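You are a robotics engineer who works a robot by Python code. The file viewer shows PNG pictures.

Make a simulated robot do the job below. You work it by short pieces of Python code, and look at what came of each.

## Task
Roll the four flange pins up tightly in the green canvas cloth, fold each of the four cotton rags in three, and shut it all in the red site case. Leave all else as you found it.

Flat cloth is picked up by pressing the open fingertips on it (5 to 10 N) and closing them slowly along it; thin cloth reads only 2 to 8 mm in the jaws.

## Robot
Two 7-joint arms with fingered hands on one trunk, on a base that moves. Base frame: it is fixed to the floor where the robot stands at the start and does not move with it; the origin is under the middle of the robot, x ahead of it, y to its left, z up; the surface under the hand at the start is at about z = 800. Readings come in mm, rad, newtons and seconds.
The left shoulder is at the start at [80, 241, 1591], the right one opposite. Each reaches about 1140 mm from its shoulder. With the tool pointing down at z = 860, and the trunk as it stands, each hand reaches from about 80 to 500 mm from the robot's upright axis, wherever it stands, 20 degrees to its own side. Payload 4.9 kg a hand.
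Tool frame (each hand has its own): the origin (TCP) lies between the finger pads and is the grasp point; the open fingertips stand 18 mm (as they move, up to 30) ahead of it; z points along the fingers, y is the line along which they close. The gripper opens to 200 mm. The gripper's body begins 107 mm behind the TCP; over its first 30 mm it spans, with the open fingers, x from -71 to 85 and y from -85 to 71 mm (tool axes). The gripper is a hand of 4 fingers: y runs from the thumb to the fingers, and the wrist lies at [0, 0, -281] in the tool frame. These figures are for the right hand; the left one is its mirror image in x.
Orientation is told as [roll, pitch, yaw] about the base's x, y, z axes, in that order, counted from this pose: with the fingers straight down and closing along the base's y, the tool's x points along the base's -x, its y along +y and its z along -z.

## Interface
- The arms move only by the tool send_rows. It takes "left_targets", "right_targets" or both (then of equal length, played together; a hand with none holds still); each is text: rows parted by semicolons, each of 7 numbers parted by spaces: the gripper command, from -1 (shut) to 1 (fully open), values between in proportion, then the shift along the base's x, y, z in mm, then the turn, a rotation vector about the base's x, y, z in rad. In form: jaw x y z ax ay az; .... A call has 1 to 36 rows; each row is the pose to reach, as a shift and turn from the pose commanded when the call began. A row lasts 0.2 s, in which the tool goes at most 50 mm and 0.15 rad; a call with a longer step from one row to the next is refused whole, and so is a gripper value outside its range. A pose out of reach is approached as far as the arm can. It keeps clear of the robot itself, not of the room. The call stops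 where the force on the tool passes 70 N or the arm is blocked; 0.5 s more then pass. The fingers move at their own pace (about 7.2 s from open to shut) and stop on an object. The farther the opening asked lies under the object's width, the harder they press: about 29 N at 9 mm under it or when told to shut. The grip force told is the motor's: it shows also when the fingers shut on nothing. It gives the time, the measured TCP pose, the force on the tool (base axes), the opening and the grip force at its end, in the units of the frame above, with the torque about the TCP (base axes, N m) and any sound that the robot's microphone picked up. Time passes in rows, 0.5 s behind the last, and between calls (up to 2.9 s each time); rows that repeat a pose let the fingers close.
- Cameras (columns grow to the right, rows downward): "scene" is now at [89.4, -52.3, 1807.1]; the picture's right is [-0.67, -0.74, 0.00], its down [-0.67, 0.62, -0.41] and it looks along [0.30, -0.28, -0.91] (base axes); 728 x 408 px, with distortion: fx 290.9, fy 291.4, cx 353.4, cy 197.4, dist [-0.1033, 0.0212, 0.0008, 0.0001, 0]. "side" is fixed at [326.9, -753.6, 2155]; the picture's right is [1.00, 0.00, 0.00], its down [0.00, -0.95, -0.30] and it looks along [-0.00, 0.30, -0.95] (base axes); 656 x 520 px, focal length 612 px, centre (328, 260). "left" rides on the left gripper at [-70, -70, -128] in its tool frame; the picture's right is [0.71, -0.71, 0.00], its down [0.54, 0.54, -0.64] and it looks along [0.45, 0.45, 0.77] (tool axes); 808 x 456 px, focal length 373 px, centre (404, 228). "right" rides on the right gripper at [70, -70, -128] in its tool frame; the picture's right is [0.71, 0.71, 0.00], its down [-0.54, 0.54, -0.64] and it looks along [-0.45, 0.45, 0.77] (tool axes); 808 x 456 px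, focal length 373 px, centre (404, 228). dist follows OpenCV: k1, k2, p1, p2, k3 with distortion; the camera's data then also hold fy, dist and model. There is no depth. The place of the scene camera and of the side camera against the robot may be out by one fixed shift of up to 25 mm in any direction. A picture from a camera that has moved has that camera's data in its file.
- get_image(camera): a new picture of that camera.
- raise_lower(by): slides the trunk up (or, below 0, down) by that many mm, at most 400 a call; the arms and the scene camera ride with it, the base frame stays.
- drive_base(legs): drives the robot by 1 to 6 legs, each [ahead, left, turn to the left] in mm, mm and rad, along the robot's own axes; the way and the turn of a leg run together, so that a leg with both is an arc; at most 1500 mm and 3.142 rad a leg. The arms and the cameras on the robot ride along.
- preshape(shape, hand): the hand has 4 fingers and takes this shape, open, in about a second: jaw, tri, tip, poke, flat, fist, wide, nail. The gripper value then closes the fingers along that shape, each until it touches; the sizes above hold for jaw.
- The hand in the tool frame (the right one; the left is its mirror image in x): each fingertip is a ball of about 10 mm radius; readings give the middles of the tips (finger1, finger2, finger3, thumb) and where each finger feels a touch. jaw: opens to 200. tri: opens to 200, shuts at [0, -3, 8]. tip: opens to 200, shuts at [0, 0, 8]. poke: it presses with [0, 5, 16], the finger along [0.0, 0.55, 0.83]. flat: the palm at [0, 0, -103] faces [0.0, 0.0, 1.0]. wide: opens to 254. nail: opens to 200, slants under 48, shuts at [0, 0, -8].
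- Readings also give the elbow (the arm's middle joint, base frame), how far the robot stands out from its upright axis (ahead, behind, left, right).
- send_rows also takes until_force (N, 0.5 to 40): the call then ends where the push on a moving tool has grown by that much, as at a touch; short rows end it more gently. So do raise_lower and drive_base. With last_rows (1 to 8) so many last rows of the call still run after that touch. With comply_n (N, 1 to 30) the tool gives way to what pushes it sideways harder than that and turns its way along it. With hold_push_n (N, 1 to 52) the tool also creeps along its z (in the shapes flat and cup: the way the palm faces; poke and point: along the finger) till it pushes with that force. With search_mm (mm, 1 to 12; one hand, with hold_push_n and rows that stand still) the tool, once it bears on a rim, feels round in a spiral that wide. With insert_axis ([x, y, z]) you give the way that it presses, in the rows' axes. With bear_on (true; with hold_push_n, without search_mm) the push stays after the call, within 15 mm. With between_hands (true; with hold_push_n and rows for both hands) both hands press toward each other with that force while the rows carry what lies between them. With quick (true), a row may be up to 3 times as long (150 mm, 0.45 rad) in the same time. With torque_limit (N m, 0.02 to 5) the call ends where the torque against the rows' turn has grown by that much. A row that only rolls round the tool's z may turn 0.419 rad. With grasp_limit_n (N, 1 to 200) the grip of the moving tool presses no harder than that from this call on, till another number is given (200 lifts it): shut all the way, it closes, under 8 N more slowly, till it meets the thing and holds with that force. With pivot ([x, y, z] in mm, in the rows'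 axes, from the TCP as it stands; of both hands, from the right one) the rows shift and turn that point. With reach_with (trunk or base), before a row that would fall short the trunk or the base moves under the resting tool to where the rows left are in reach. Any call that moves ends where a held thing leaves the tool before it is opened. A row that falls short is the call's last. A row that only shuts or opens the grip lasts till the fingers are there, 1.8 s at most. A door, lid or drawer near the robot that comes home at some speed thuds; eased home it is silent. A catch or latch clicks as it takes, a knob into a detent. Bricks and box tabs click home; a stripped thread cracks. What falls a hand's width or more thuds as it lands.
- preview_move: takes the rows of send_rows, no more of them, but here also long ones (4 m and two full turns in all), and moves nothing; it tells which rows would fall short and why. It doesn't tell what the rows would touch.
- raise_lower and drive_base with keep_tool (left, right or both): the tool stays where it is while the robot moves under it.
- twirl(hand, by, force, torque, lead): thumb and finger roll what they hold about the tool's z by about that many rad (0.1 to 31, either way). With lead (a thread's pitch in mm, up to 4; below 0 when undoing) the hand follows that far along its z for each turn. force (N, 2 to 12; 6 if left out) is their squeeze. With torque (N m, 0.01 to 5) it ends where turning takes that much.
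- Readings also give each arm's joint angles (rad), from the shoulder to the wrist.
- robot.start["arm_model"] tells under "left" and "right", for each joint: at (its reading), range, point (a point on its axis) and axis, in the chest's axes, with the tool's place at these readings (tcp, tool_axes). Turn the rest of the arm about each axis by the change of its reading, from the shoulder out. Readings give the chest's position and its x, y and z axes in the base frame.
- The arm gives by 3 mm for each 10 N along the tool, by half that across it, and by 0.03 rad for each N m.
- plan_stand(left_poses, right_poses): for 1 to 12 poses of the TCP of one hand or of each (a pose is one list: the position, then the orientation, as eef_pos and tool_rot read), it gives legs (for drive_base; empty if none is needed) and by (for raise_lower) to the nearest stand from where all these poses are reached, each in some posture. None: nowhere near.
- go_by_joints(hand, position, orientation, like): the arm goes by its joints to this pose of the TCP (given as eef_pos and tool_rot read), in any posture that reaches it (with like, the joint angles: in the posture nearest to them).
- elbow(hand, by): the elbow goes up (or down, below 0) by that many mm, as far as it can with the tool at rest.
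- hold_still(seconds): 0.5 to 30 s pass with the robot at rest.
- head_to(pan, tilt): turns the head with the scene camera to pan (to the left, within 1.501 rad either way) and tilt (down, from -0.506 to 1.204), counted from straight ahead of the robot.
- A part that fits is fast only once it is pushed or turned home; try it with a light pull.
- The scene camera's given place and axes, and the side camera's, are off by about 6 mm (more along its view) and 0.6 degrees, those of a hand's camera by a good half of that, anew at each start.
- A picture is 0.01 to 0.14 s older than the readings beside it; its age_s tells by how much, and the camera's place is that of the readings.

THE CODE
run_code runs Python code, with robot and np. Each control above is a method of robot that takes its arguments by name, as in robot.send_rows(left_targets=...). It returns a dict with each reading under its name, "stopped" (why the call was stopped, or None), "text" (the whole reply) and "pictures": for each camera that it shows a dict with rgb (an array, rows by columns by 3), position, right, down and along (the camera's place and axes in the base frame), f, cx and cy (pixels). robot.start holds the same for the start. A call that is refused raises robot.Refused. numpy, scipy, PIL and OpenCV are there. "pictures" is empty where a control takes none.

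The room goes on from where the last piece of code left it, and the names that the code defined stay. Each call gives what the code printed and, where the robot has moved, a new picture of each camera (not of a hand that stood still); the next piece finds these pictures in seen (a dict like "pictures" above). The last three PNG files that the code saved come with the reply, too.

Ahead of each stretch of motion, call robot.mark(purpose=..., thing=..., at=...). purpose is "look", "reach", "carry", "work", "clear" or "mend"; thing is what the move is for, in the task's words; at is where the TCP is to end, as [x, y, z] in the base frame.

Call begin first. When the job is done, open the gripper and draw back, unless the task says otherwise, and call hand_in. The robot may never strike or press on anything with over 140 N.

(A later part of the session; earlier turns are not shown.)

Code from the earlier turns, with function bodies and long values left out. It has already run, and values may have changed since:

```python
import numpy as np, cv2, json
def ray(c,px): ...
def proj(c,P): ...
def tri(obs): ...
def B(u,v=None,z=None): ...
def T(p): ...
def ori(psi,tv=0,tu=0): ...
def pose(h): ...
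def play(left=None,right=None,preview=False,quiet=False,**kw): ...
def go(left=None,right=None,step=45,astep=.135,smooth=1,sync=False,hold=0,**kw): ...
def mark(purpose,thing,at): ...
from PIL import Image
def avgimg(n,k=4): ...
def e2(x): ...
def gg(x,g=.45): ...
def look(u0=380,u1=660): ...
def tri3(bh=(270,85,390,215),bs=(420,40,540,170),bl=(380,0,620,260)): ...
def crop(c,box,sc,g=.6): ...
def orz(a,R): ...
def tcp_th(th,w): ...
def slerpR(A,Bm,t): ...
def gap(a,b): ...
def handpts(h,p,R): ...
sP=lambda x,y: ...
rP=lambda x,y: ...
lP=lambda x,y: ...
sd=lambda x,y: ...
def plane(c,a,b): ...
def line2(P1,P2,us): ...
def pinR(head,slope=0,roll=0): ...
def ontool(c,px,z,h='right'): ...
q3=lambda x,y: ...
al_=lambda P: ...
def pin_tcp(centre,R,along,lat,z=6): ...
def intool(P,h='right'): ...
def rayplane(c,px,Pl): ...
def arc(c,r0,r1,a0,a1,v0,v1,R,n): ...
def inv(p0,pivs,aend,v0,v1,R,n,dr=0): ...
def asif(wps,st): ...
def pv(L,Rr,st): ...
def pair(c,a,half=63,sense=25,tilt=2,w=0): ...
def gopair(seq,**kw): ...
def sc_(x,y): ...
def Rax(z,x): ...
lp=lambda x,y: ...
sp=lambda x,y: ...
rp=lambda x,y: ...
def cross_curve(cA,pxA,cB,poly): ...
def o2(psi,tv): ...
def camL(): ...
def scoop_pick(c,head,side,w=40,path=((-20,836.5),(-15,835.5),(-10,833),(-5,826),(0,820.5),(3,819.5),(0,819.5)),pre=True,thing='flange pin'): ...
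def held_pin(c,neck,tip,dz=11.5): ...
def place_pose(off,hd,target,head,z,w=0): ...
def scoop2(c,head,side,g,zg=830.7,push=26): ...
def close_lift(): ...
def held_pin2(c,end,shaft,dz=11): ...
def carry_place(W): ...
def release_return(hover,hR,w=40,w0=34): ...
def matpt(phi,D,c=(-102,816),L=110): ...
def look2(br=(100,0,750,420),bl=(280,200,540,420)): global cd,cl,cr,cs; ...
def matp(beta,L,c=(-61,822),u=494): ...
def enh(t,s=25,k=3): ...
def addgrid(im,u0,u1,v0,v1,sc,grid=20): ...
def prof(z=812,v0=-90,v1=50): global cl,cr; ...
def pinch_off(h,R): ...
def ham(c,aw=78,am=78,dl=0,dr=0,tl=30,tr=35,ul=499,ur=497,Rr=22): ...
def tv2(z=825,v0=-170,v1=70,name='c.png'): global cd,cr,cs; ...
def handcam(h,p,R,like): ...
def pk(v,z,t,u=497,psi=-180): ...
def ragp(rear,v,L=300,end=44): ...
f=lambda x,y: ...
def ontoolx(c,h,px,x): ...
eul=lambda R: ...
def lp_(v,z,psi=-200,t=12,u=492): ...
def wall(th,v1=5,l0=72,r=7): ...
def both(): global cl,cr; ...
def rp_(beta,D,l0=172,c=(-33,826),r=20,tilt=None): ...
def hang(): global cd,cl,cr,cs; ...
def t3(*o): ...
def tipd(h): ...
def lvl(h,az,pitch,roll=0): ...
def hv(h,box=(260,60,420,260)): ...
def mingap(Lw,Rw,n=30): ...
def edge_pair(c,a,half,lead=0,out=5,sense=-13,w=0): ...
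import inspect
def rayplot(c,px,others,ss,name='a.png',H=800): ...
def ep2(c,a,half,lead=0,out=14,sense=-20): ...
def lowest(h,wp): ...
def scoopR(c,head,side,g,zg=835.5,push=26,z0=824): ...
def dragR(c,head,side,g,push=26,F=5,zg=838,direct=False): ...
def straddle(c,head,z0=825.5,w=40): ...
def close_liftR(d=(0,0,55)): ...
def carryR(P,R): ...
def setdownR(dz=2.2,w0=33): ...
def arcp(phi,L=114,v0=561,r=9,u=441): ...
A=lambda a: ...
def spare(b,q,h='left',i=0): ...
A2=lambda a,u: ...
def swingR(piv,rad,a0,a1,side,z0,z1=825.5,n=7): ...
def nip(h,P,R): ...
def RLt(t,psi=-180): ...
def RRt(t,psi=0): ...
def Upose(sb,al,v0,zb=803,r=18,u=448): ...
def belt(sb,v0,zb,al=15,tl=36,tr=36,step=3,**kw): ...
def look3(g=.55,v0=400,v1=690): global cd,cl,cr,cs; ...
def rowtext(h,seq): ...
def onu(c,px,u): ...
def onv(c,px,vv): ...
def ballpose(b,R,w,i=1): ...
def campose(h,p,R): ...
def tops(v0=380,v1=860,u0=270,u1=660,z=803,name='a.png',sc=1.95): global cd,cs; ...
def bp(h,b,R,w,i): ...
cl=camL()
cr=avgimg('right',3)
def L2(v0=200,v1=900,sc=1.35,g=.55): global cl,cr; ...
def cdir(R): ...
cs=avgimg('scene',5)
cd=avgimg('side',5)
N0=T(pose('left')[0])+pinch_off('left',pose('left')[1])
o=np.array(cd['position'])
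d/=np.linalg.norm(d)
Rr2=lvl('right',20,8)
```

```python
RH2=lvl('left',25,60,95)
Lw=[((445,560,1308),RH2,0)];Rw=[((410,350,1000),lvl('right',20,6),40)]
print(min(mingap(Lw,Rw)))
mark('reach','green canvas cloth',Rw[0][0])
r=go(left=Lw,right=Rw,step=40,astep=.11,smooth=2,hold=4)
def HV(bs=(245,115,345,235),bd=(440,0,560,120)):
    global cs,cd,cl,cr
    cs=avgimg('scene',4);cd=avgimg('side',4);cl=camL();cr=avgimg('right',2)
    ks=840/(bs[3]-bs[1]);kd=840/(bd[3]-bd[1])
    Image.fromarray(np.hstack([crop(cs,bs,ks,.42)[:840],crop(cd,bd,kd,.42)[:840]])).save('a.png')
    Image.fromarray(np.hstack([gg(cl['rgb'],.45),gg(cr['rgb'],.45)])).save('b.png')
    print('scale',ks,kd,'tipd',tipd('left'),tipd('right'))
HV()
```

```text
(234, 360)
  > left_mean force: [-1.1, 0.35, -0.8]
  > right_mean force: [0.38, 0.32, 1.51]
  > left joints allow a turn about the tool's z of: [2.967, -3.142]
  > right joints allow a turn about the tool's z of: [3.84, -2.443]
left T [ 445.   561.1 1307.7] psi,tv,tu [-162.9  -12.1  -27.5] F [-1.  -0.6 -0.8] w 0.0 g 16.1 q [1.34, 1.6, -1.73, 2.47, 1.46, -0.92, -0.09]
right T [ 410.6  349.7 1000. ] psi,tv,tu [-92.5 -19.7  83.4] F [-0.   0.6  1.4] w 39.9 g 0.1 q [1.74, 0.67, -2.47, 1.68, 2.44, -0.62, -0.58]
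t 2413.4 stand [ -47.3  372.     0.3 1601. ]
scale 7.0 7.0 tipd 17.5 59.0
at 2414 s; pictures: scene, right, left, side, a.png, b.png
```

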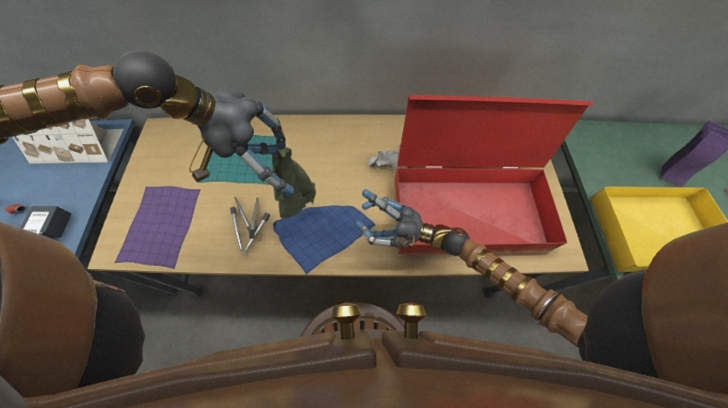

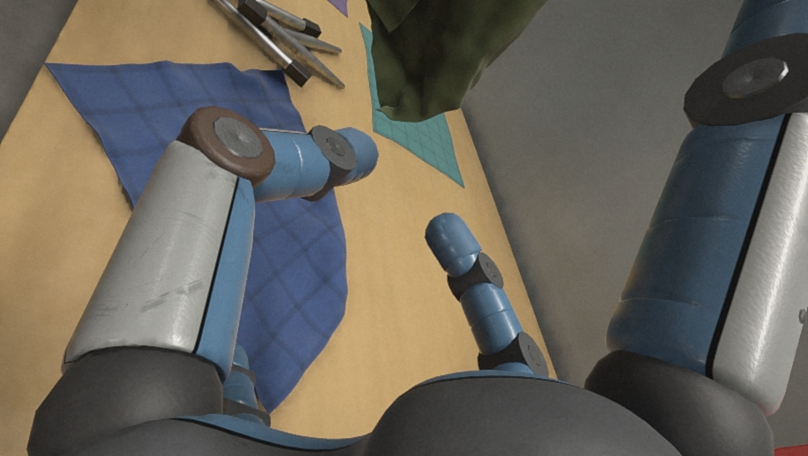

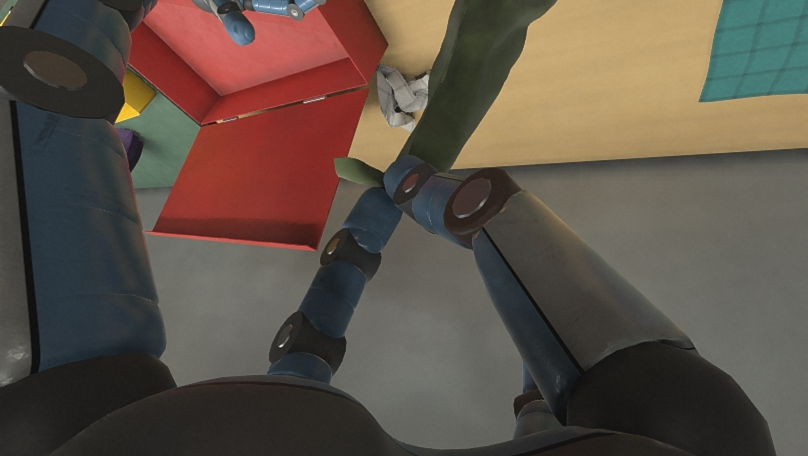

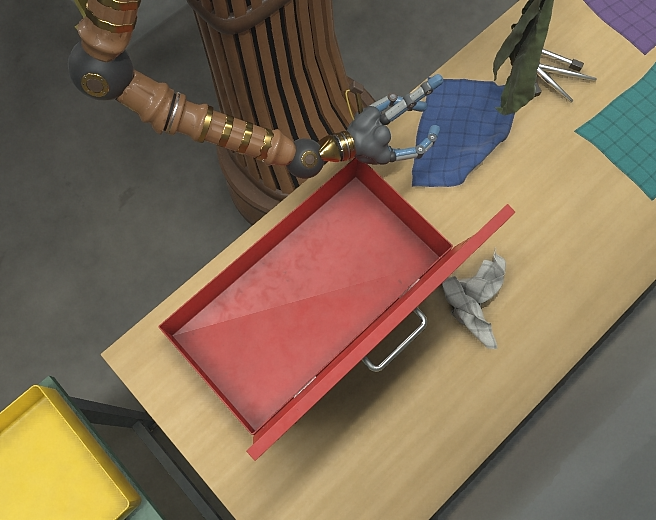

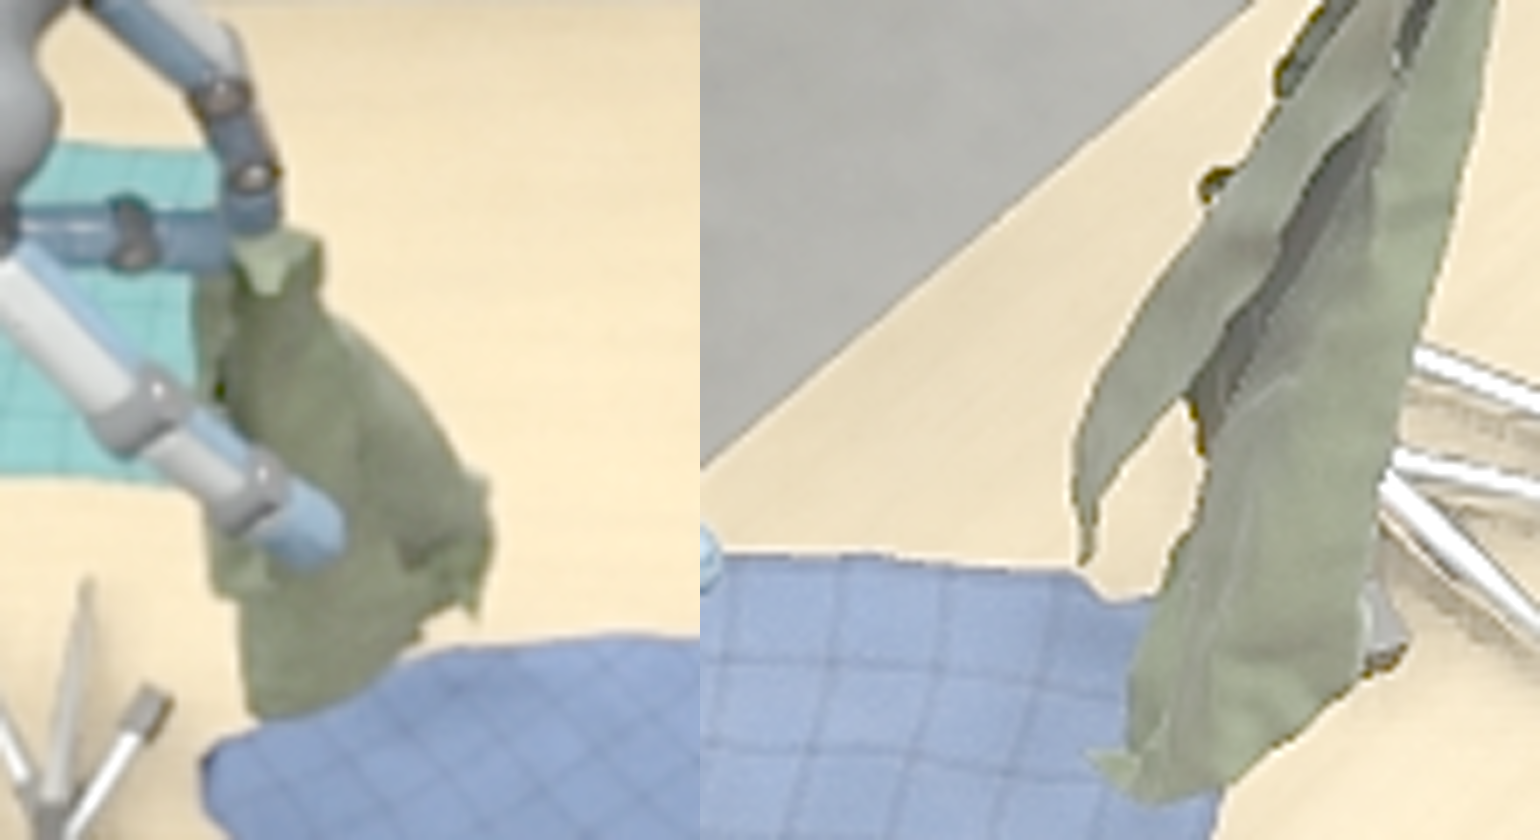

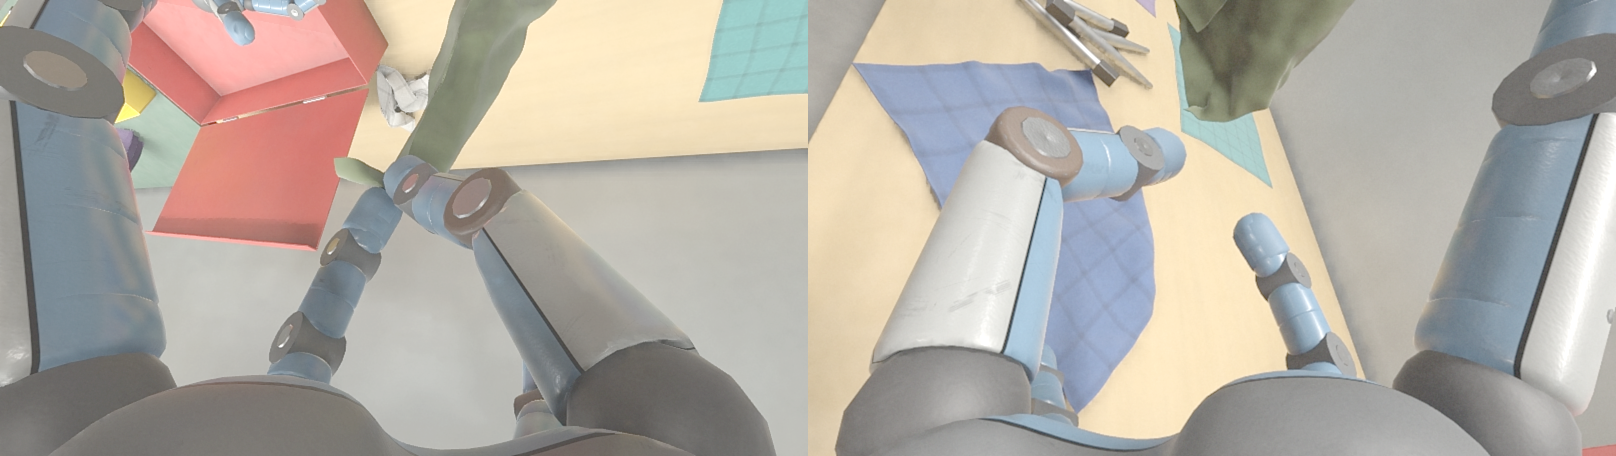

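```python
N0=T(pose('left')[0])+pinch_off('left',pose('left')[1]);print(N0.round())
for nm,o_ in dict(B1=[(cd,(495,80.7)),(cr,(398,32))],B2=[(cd,(495,80.7)),(cs,(313.3,202.9))],B3=[(cd,(495,80.7)),(cs,(305,205.7))],C1=[(cd,(495.7,108)),(cr,(376,110))],C2=[(cd,(495.7,108)),(cs,(313.3,202.9))],C3=[(cd,(504,114)),(cr,(415,122))],X=[(cd,(494,66)),(cs,(313.9,183.3))]).items():
    print(nm,end=' ');p=t3(*o_);print('   d',np.linalg.norm(p-N0).round())
Image.fromarray(crop(cr,(330,0,570,150),6,.35)).save('a.png')
```

```text
[ 447.  556. 1300.]
B1 [451. 533. 998.] [0.1, 0.1]
   d 302.0
B2 [ 451.  514. 1013.] [8.8, 8.8]
   d 290.0
B3 [448. 537. 989.] [1.8, 1.8]
   d 311.0
C1 [482. 525. 936.] [1.2, 1.2]
   d 367.0
C2 [483. 520. 938.] [2.3, 2.3]
   d 366.0
C3 [511. 513. 955.] [0.3, 0.3]
   d 353.0
X [ 458.  490. 1105.] [6.0, 6.0]
   d 206.0
at 2414 s; pictures: a.png
```

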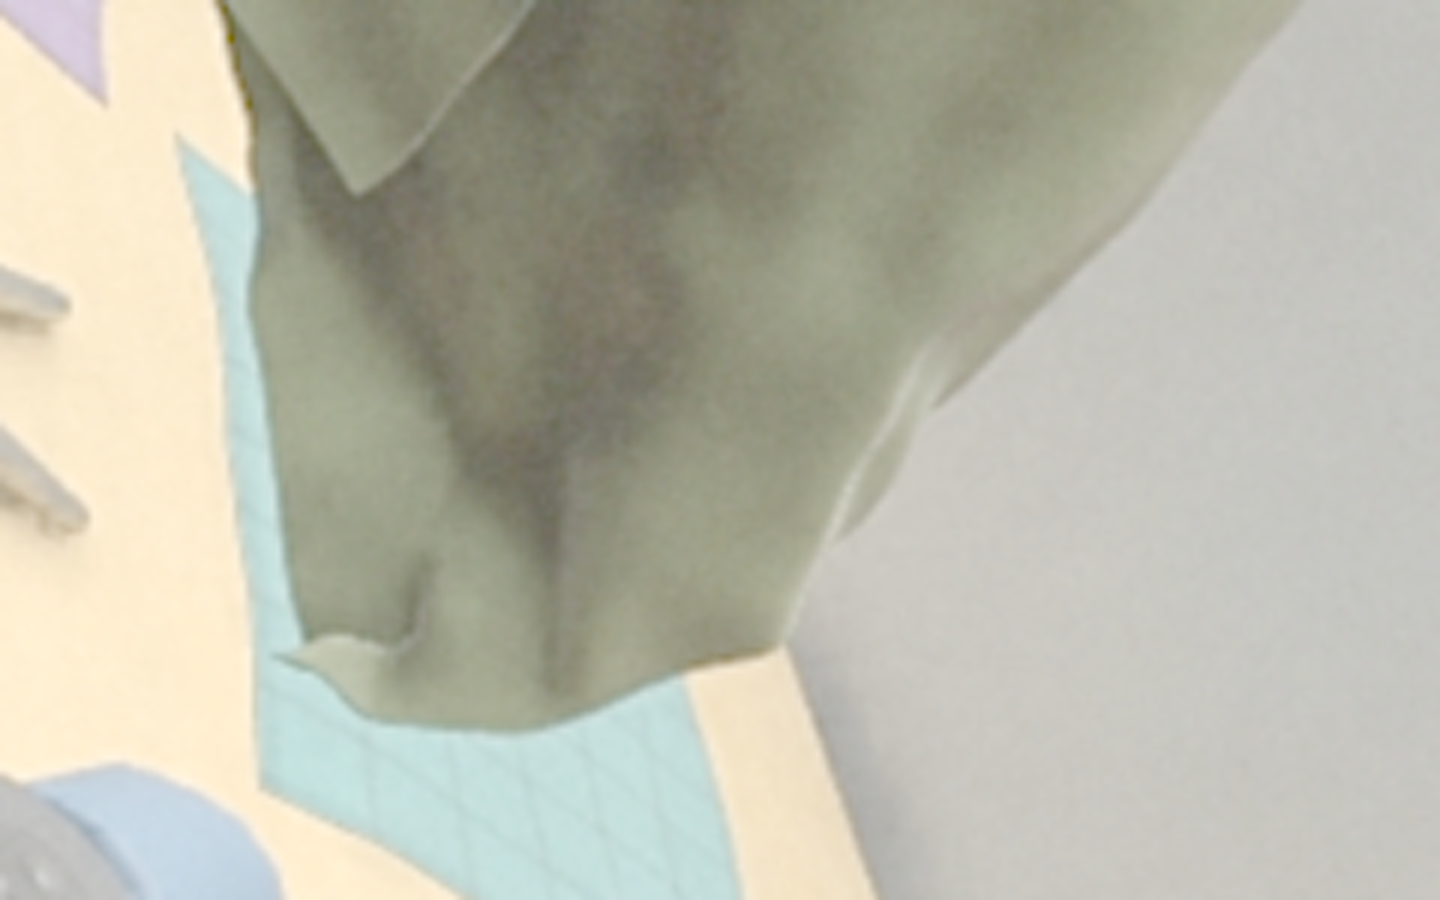

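```python
def edge3(c1,px,c2,poly):
    poly=np.array(poly,float);best=None
    for a,b in zip(poly[:-1],poly[1:]):
        for f in np.linspace(0,1,15):
            p,e=tri([(c1,px),(c2,tuple(a+(b-a)*f))])
            if best is None or e[0]<best[1]:best=(T(p).round(),e[0],(a+(b-a)*f).round(1))
    return best
sd=lambda x,y:(440+(x-700)/7-.43,y/7-.43)
Le=[sd(1085,565),sd(1075,500),sd(1075,440),sd(1110,355),sd(1200,235)]
Re=[sd(1090,560),sd(1100,495),sd(1140,440),sd(1185,392),sd(1280,255)]
for px in [(389.5,32),(405,20),(419,1),(379,16),(368,1)]:
    print(px,'L',edge3(cr,px,cd,Le),'R',edge3(cr,px,cd,Re))
```

```text
(389.5, 32) L (array([448., 537., 993.]), 0.0, array([494.6,  80.3])) R (array([448., 539., 993.]), 0.7, array([495.3,  79.6]))
(405, 20) L (array([ 447.,  530., 1009.]), 0.1, array([494.2,  77.6])) R (array([ 449.,  533., 1008.]), 0.1, array([495.6,  77.6]))
(419, 1) L (array([ 443.,  526., 1026.]), 0.0, array([493.4,  73. ])) R (array([ 446.,  532., 1024.]), 0.3, array([496.3,  72.9]))
(379, 16) L (array([438., 545., 994.]), 0.2, array([493.8,  75. ])) R (array([440., 551., 992.]), 0.2, array([496.1,  74.3]))
(368, 1) L (array([428., 554., 994.]), 0.2, array([493.1,  69.8])) R (array([432., 565., 991.]), 0.3, array([497.5,  69.2]))
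at 2414 s; pictures: none, as the robot has not moved
```

```python
Rg=lvl('right',-12,8)
def nw(h,P,R,w): 
    z=T(B(np.array([500.,0,900]))+R@np.array([0,0,8.]))-np.array([500.,0,900]);return (np.array(P,float)-z,R,w)
Rw=[nw('right',(447,470,1012),Rg,32),nw('right',(444,515,1015),Rg,32),nw('right',(434,552,1017),Rg,32)]
pL=(T(pose('left')[0]),pose('left')[1],0)
print(min(mingap([pL]*3,Rw)))
mark('reach','green canvas cloth',Rw[-1][0])
r=go(right=Rw,step=22,hold=1)
HV()
```

```text
(131, 282)
  > right joints allow a turn about the tool's z of: [3.665, -2.793]
right T [ 435.3  544.8 1018. ] psi,tv,tu [-88.2  11.6  81.8] F [-0.6 -2.3  0. ] w 32.3 g 0.0 q [0.77, 0.63, -1.88, 1.36, 2.34, -0.84, -0.35]
t 2416.8 stand [ -47.3  372.     0.3 1600.7]
scale 7.0 7.0 tipd 17.5 52.7
at 2419 s; pictures: scene, right, side, a.png, b.png
```

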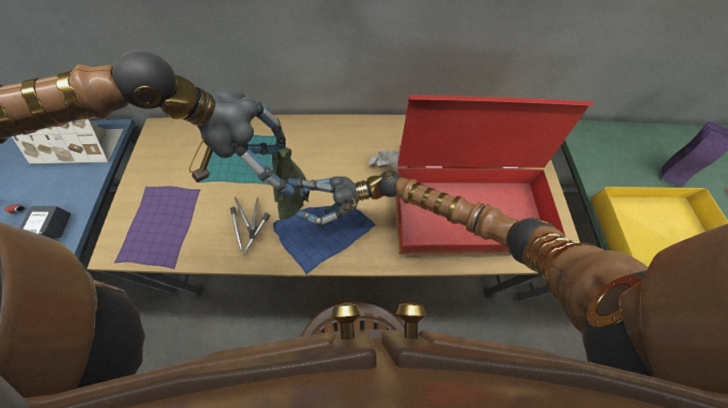

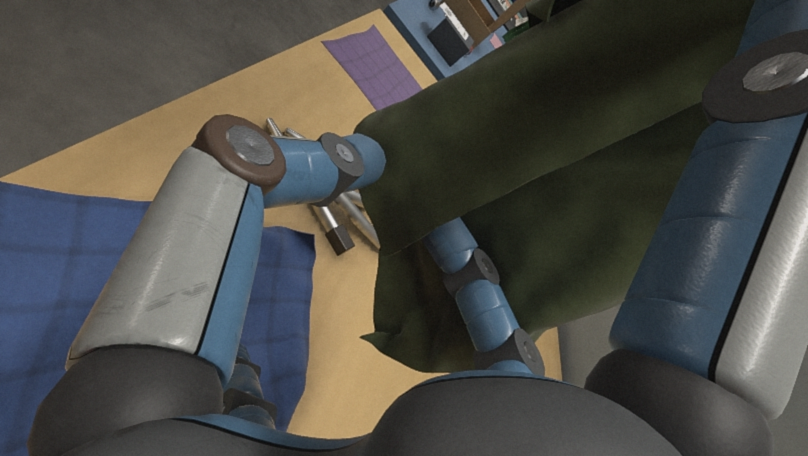

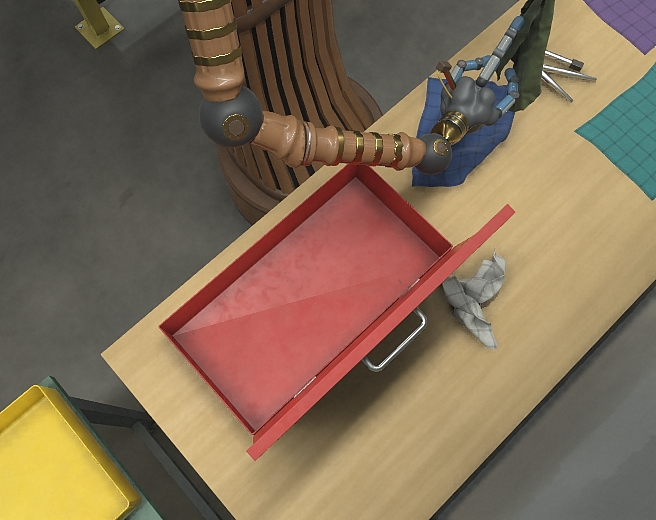

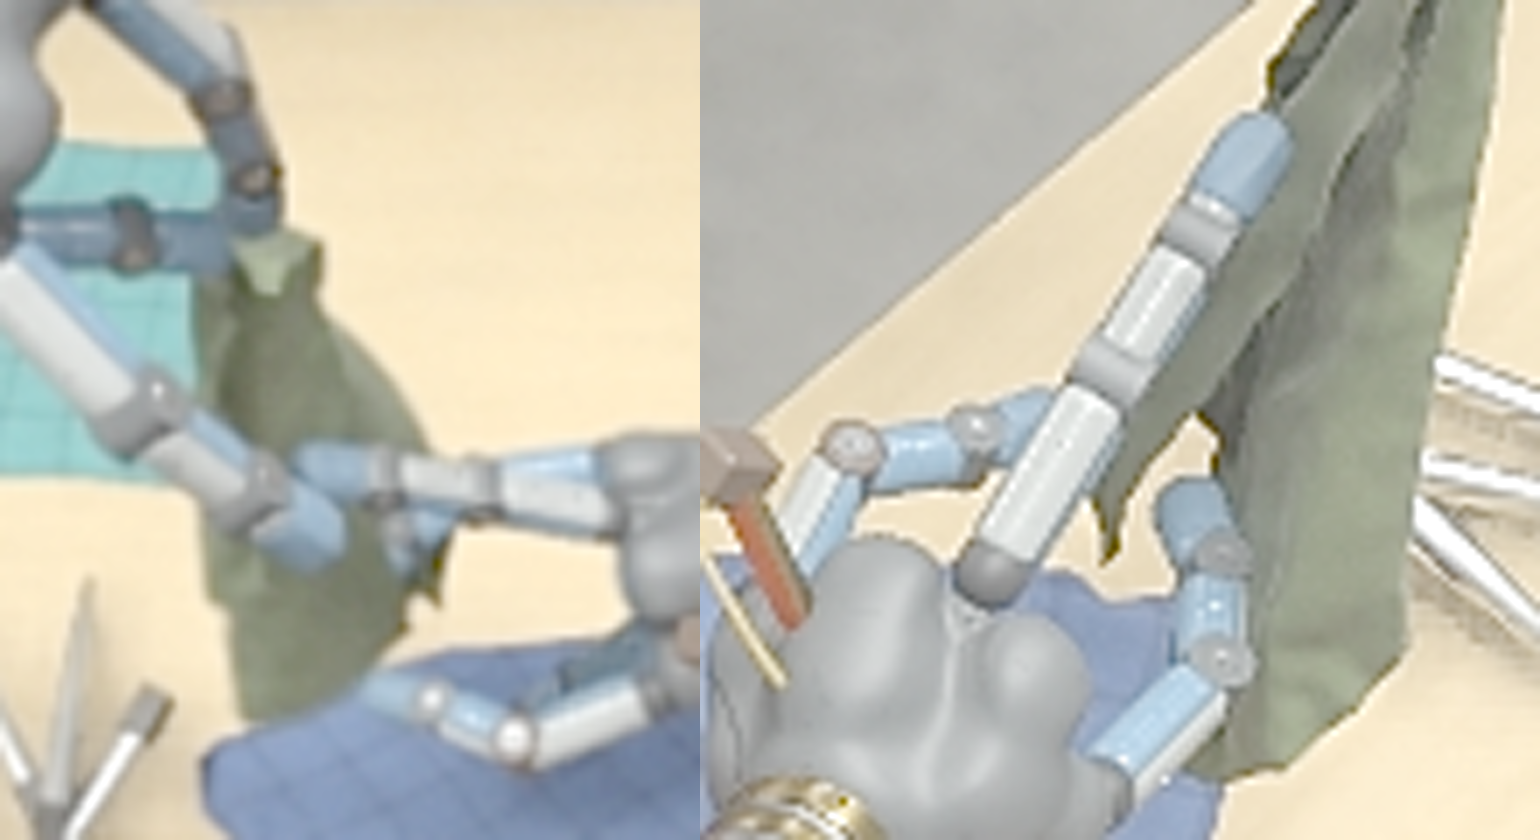

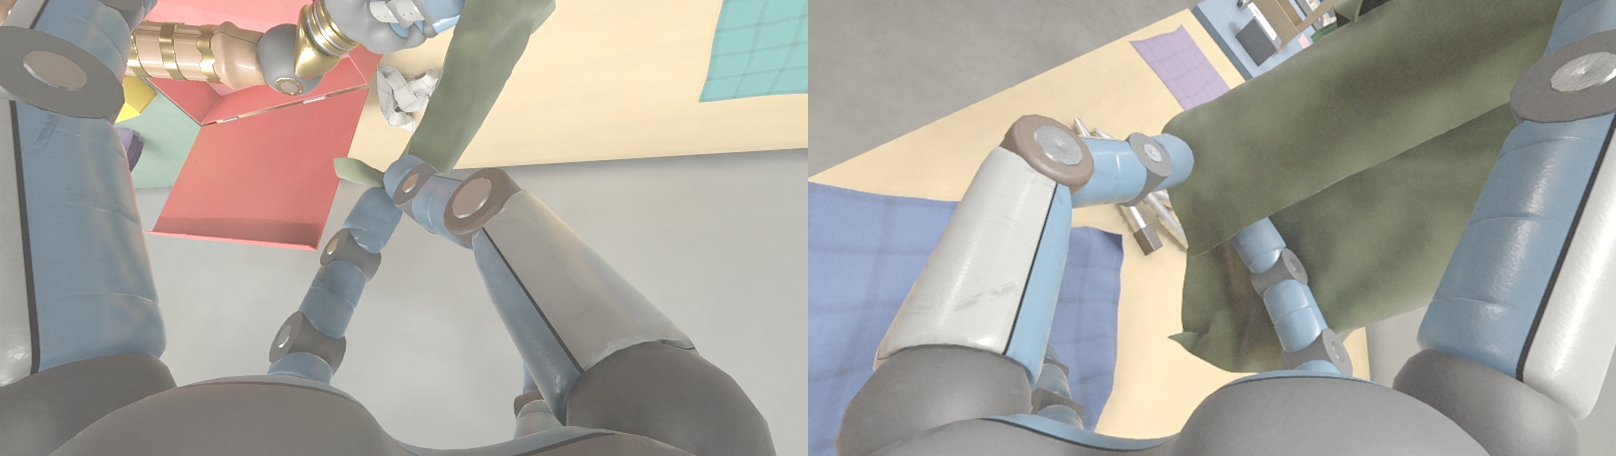

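```python
w_=nw('right',(433,557,1018),Rg,0)
mark('work','green canvas cloth',w_[0])
r=play(right=[(w_[0],Rg,24)]+[w_]*7,grasp_limit_n=15,quiet=True);print(tipd('right'))
NL=T(pose('left')[0])+pinch_off('left',pose('left')[1]);NR=T(pose('right')[0])+pinch_off('right',pose('right')[1]);print(NL,NR,np.linalg.norm(NL-NR))
RLf=ori(-245,0,-18);RRf=ori(-65,0,18)
Lw=[];Rw=[]
for f in (.25,.5,.75,1):
    a=np.radians(90*f);c=(NL+NR)/2*(1-f)+np.array([500,515,1150])*f;d=np.array([0,np.sin(a),np.cos(a)])*(140-6*f)
    Lw.append(nip('left',c+d,slerpR(RH2,RLf,f)));Rw.append(nip('right',c-d,slerpR(Rg,RRf,f)))
g=mingap(Lw,Rw);print(min(g),max(x[1] for x in g))
go(left=Lw,right=Rw,sync=True,preview=True)
```

```text
17.0
[ 447.5  555.9 1300. ] [ 430.3  558.9 1017.5] 283.09878414767525
(120, 268) 282
every row is in reach
left fingertips at the last pose, as now bent (base frame): [[855.0, 183.0, 1121.0], [806.0, 82.0, 1151.0], [777.0, -23.0, 1186.0], [822.0, 76.0, 1149.0]]
right fingertips at the last pose, as now bent (base frame): [[660.0, -3.0, 1187.0], [628.0, -107.0, 1151.0], [581.0, -210.0, 1123.0], [612.0, -101.0, 1149.0]]
at 2423 s; pictures: scene, right, side
```

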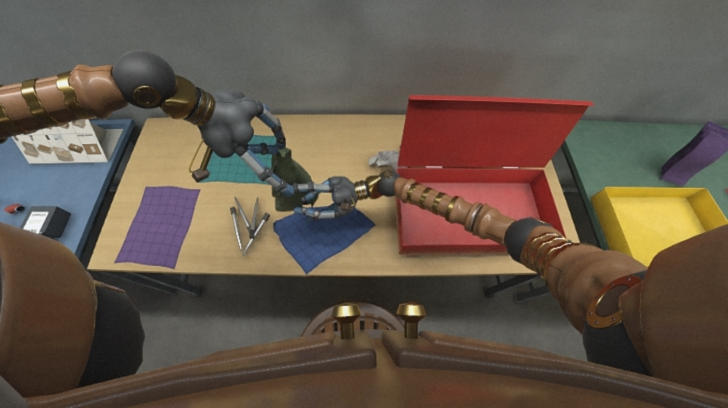

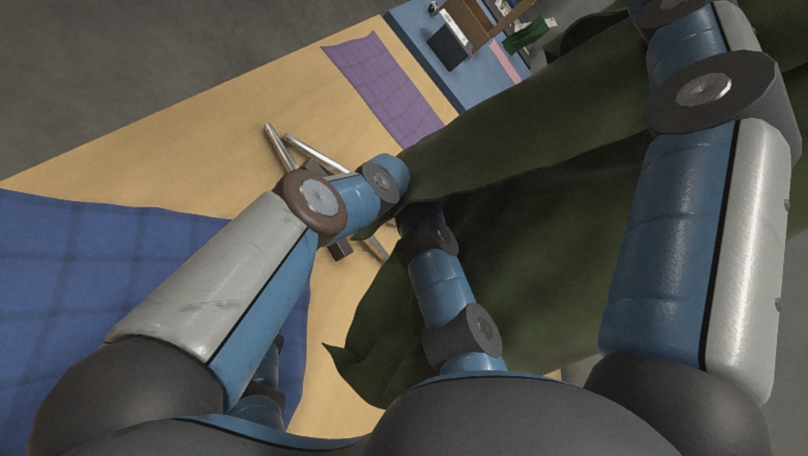

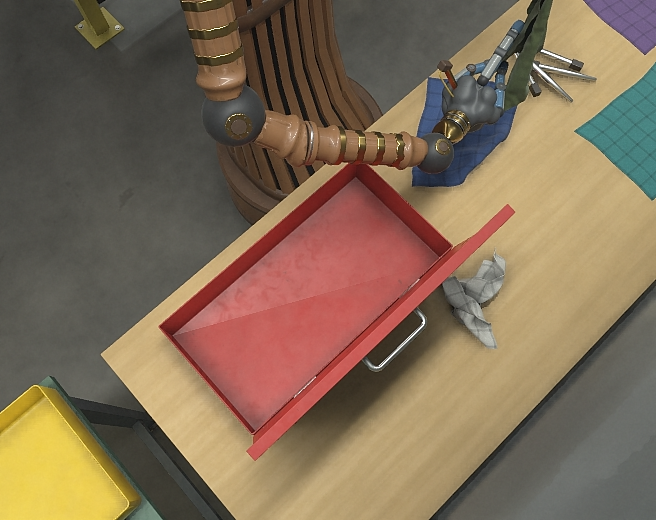

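```python
mark('carry','green canvas cloth',Rw[-1][0])
r=go(left=Lw,right=Rw,sync=True,step=30,astep=.11,smooth=2,hold=4)
HV((235,130,385,260),(410,0,580,150))
```

```text
> left_mean force: [-1.28, 0.93, -1.39]
  > right_mean force: [0.48, 0.7, 0.31]
  > left joints allow a turn about the tool's z of: [1.047, -4.887]
  > right joints allow a turn about the tool's z of: [1.92, -4.014]
left T [ 500.3  651.2 1159.6] psi,tv,tu [115.2  -0.1 -17.9] F [-0.9  0.3 -2. ] w 0.0 g 16.3 q [1.22, 1.5, -1.94, 2.08, 1.54, -1.05, -1.89]
right T [ 502.4  378.1 1161. ] psi,tv,tu [-64.9  -0.1  18.1] F [-0.3  1.5  0.1] w 0.0 g 14.9 q [0.44, 1.85, -2.23, 2.05, 1.54, -0.55, 1.1]
t 2429.3 stand [ -47.3  372.     0.3 1600.5]
scale 6.461538461538462 5.6 tipd 17.1 16.4
at 2430 s; pictures: scene, right, left, side, a.png, b.png
```

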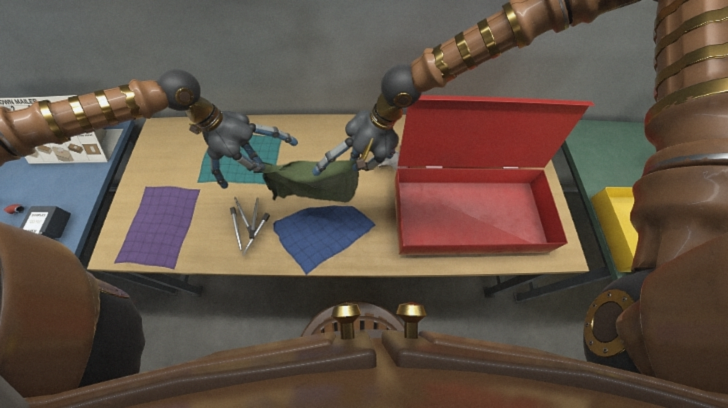

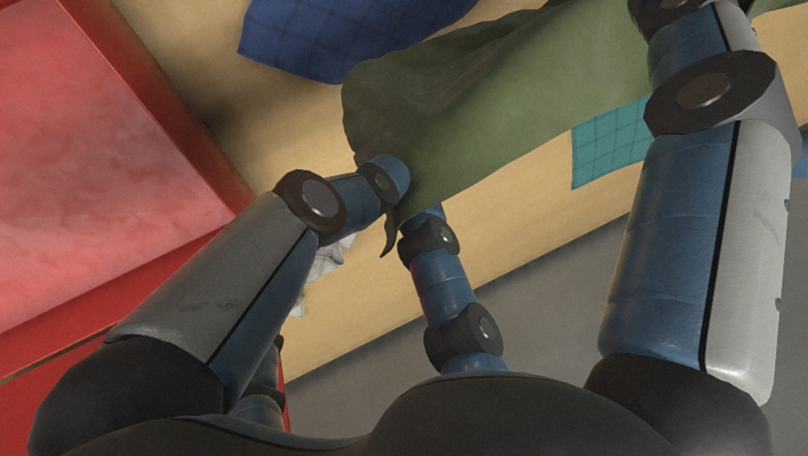

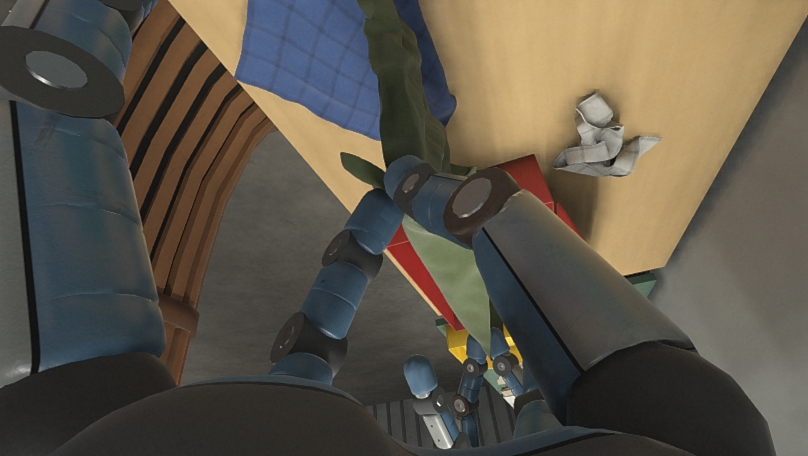

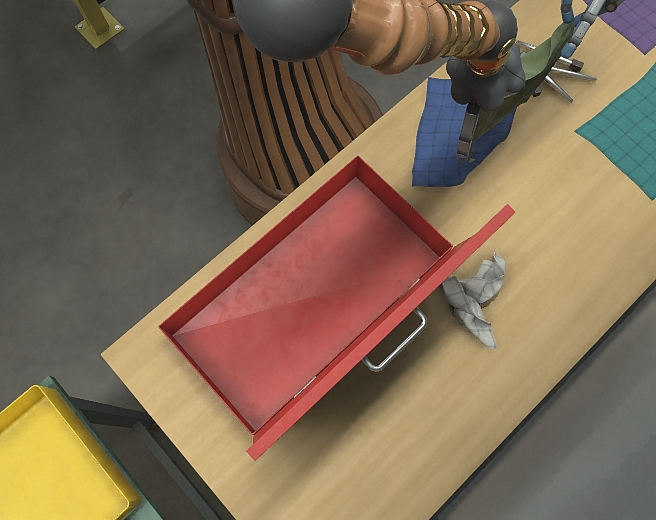

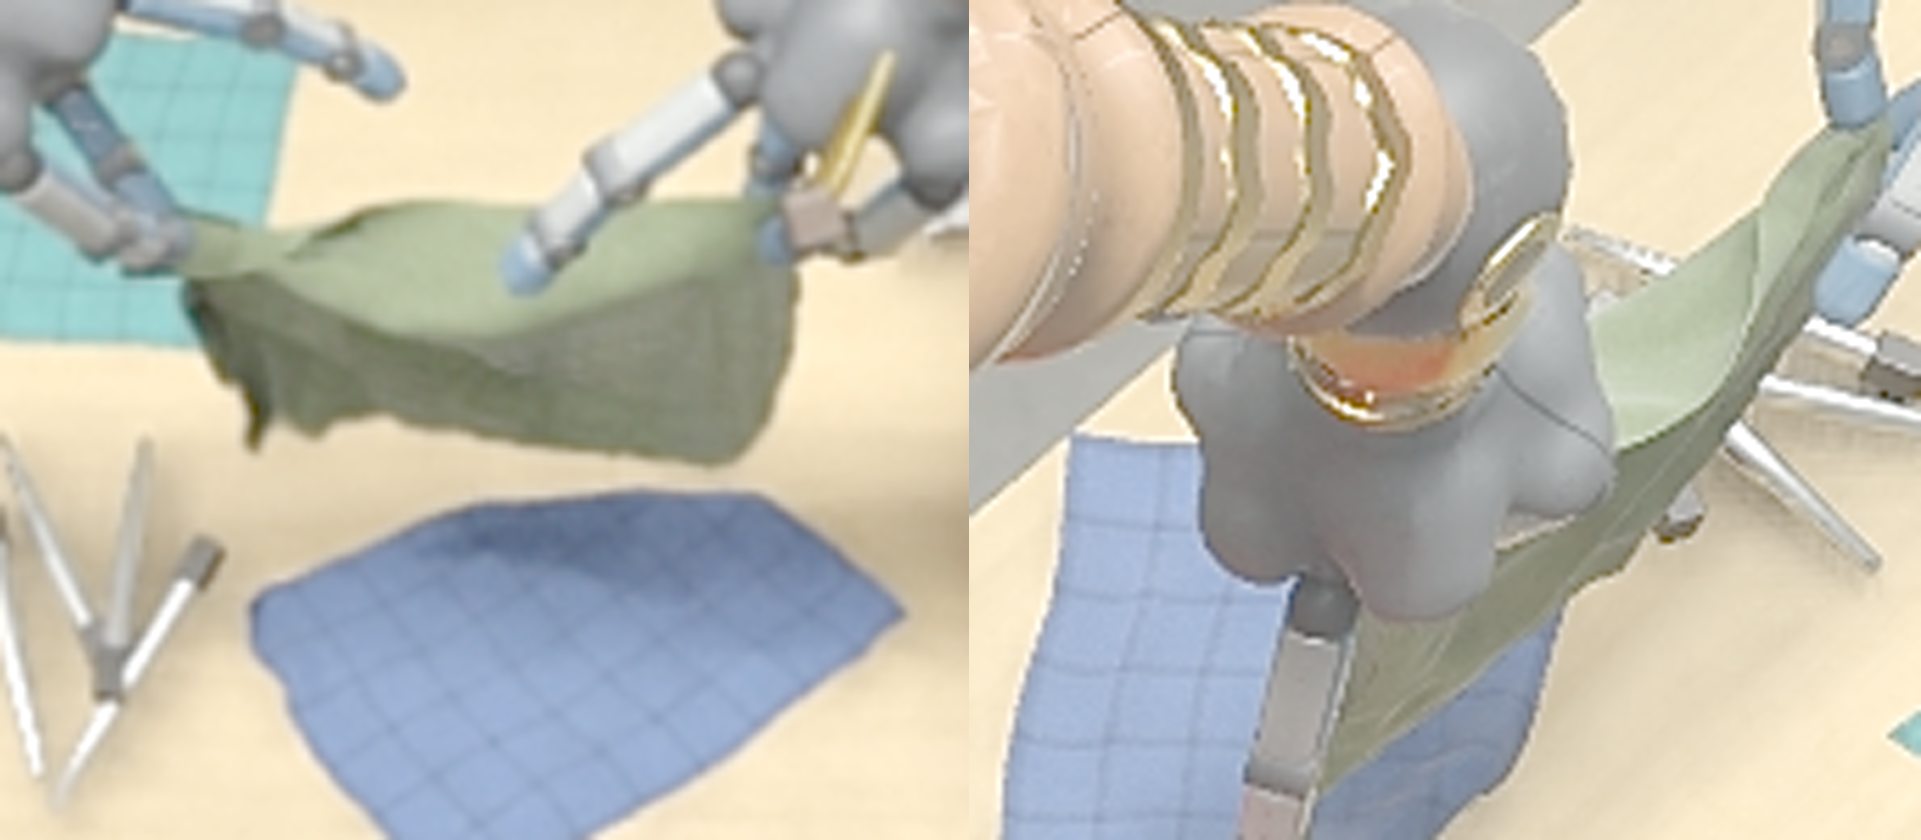

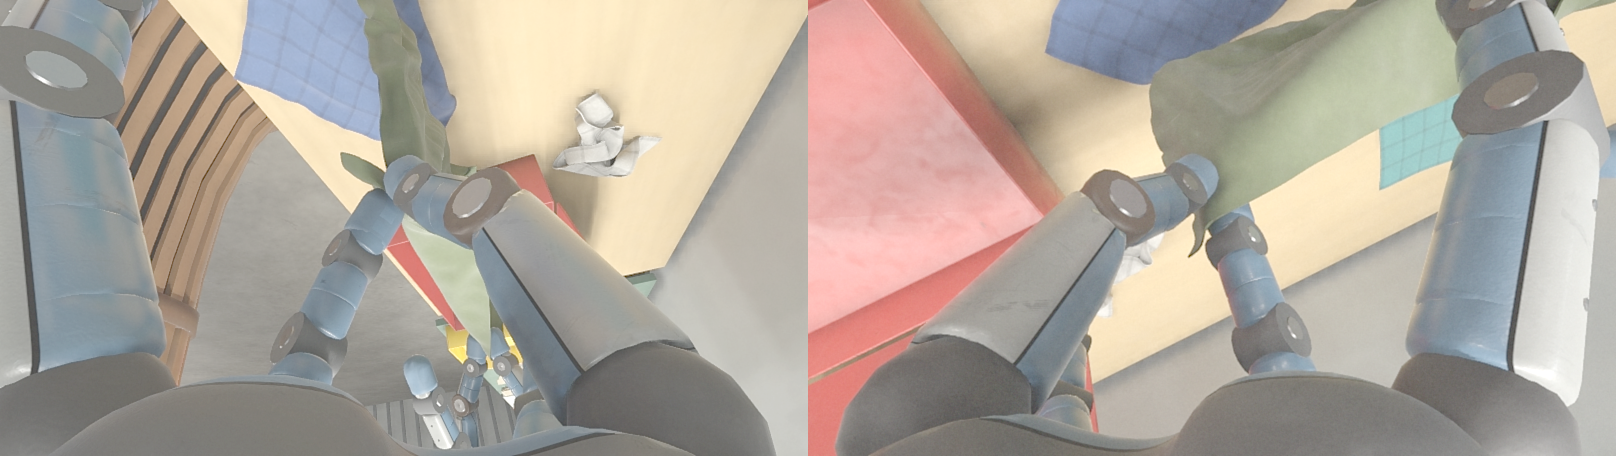

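```python
Lw=[nip('left',(505,652,1145),ori(-200,0,-16)),nip('left',(510,654,1135),ori(-155,0,-14)),nip('left',(515,656,1125),ori(-112,0,-12))]
Rw=[nip('right',(505,380,1145),ori(-85,0,16)),nip('right',(510,379,1135),ori(-105,0,14)),nip('right',(515,378,1125),ori(-112,0,12))]
g=mingap(Lw,Rw);print(min(g),max(x[1] for x in g));assert min(g)[0]>45
mark('work','green canvas cloth',Lw[-1][0])
r=go(left=Lw,right=Rw,sync=True,step=30,astep=.14,smooth=1,hold=4)
HV((235,130,385,260),(420,0,580,150))
```

```text
(114, 278) 278
  > left_mean force: [-1.23, -0.33, -0.6]
  > right_mean force: [0.65, 0.74, 0.0]
  > left joints allow a turn about the tool's z of: [3.491, -2.618]
  > right joints allow a turn about the tool's z of: [1.047, -4.887]
left T [ 513.9  657.5 1133.7] psi,tv,tu [-112.4    0.   -11.9] F [-0.8 -1.3 -0.6] w 0.0 g 15.7 q [1.17, 1.43, -1.92, 2.04, 1.41, -1.16, 0.48]
right T [ 516.   375.8 1135.4] psi,tv,tu [-112.2    0.1   11.8] F [-0.2  1.4  0.3] w 0.0 g 14.8 q [0.41, 1.76, -2.19, 1.97, 1.52, -0.72, 1.91]
t 2434.9 stand [ -47.3  372.     0.3 1600.9]
scale 6.461538461538462 5.6 tipd 17.7 16.2
at 2435 s; pictures: scene, right, left, side, a.png, b.png
```

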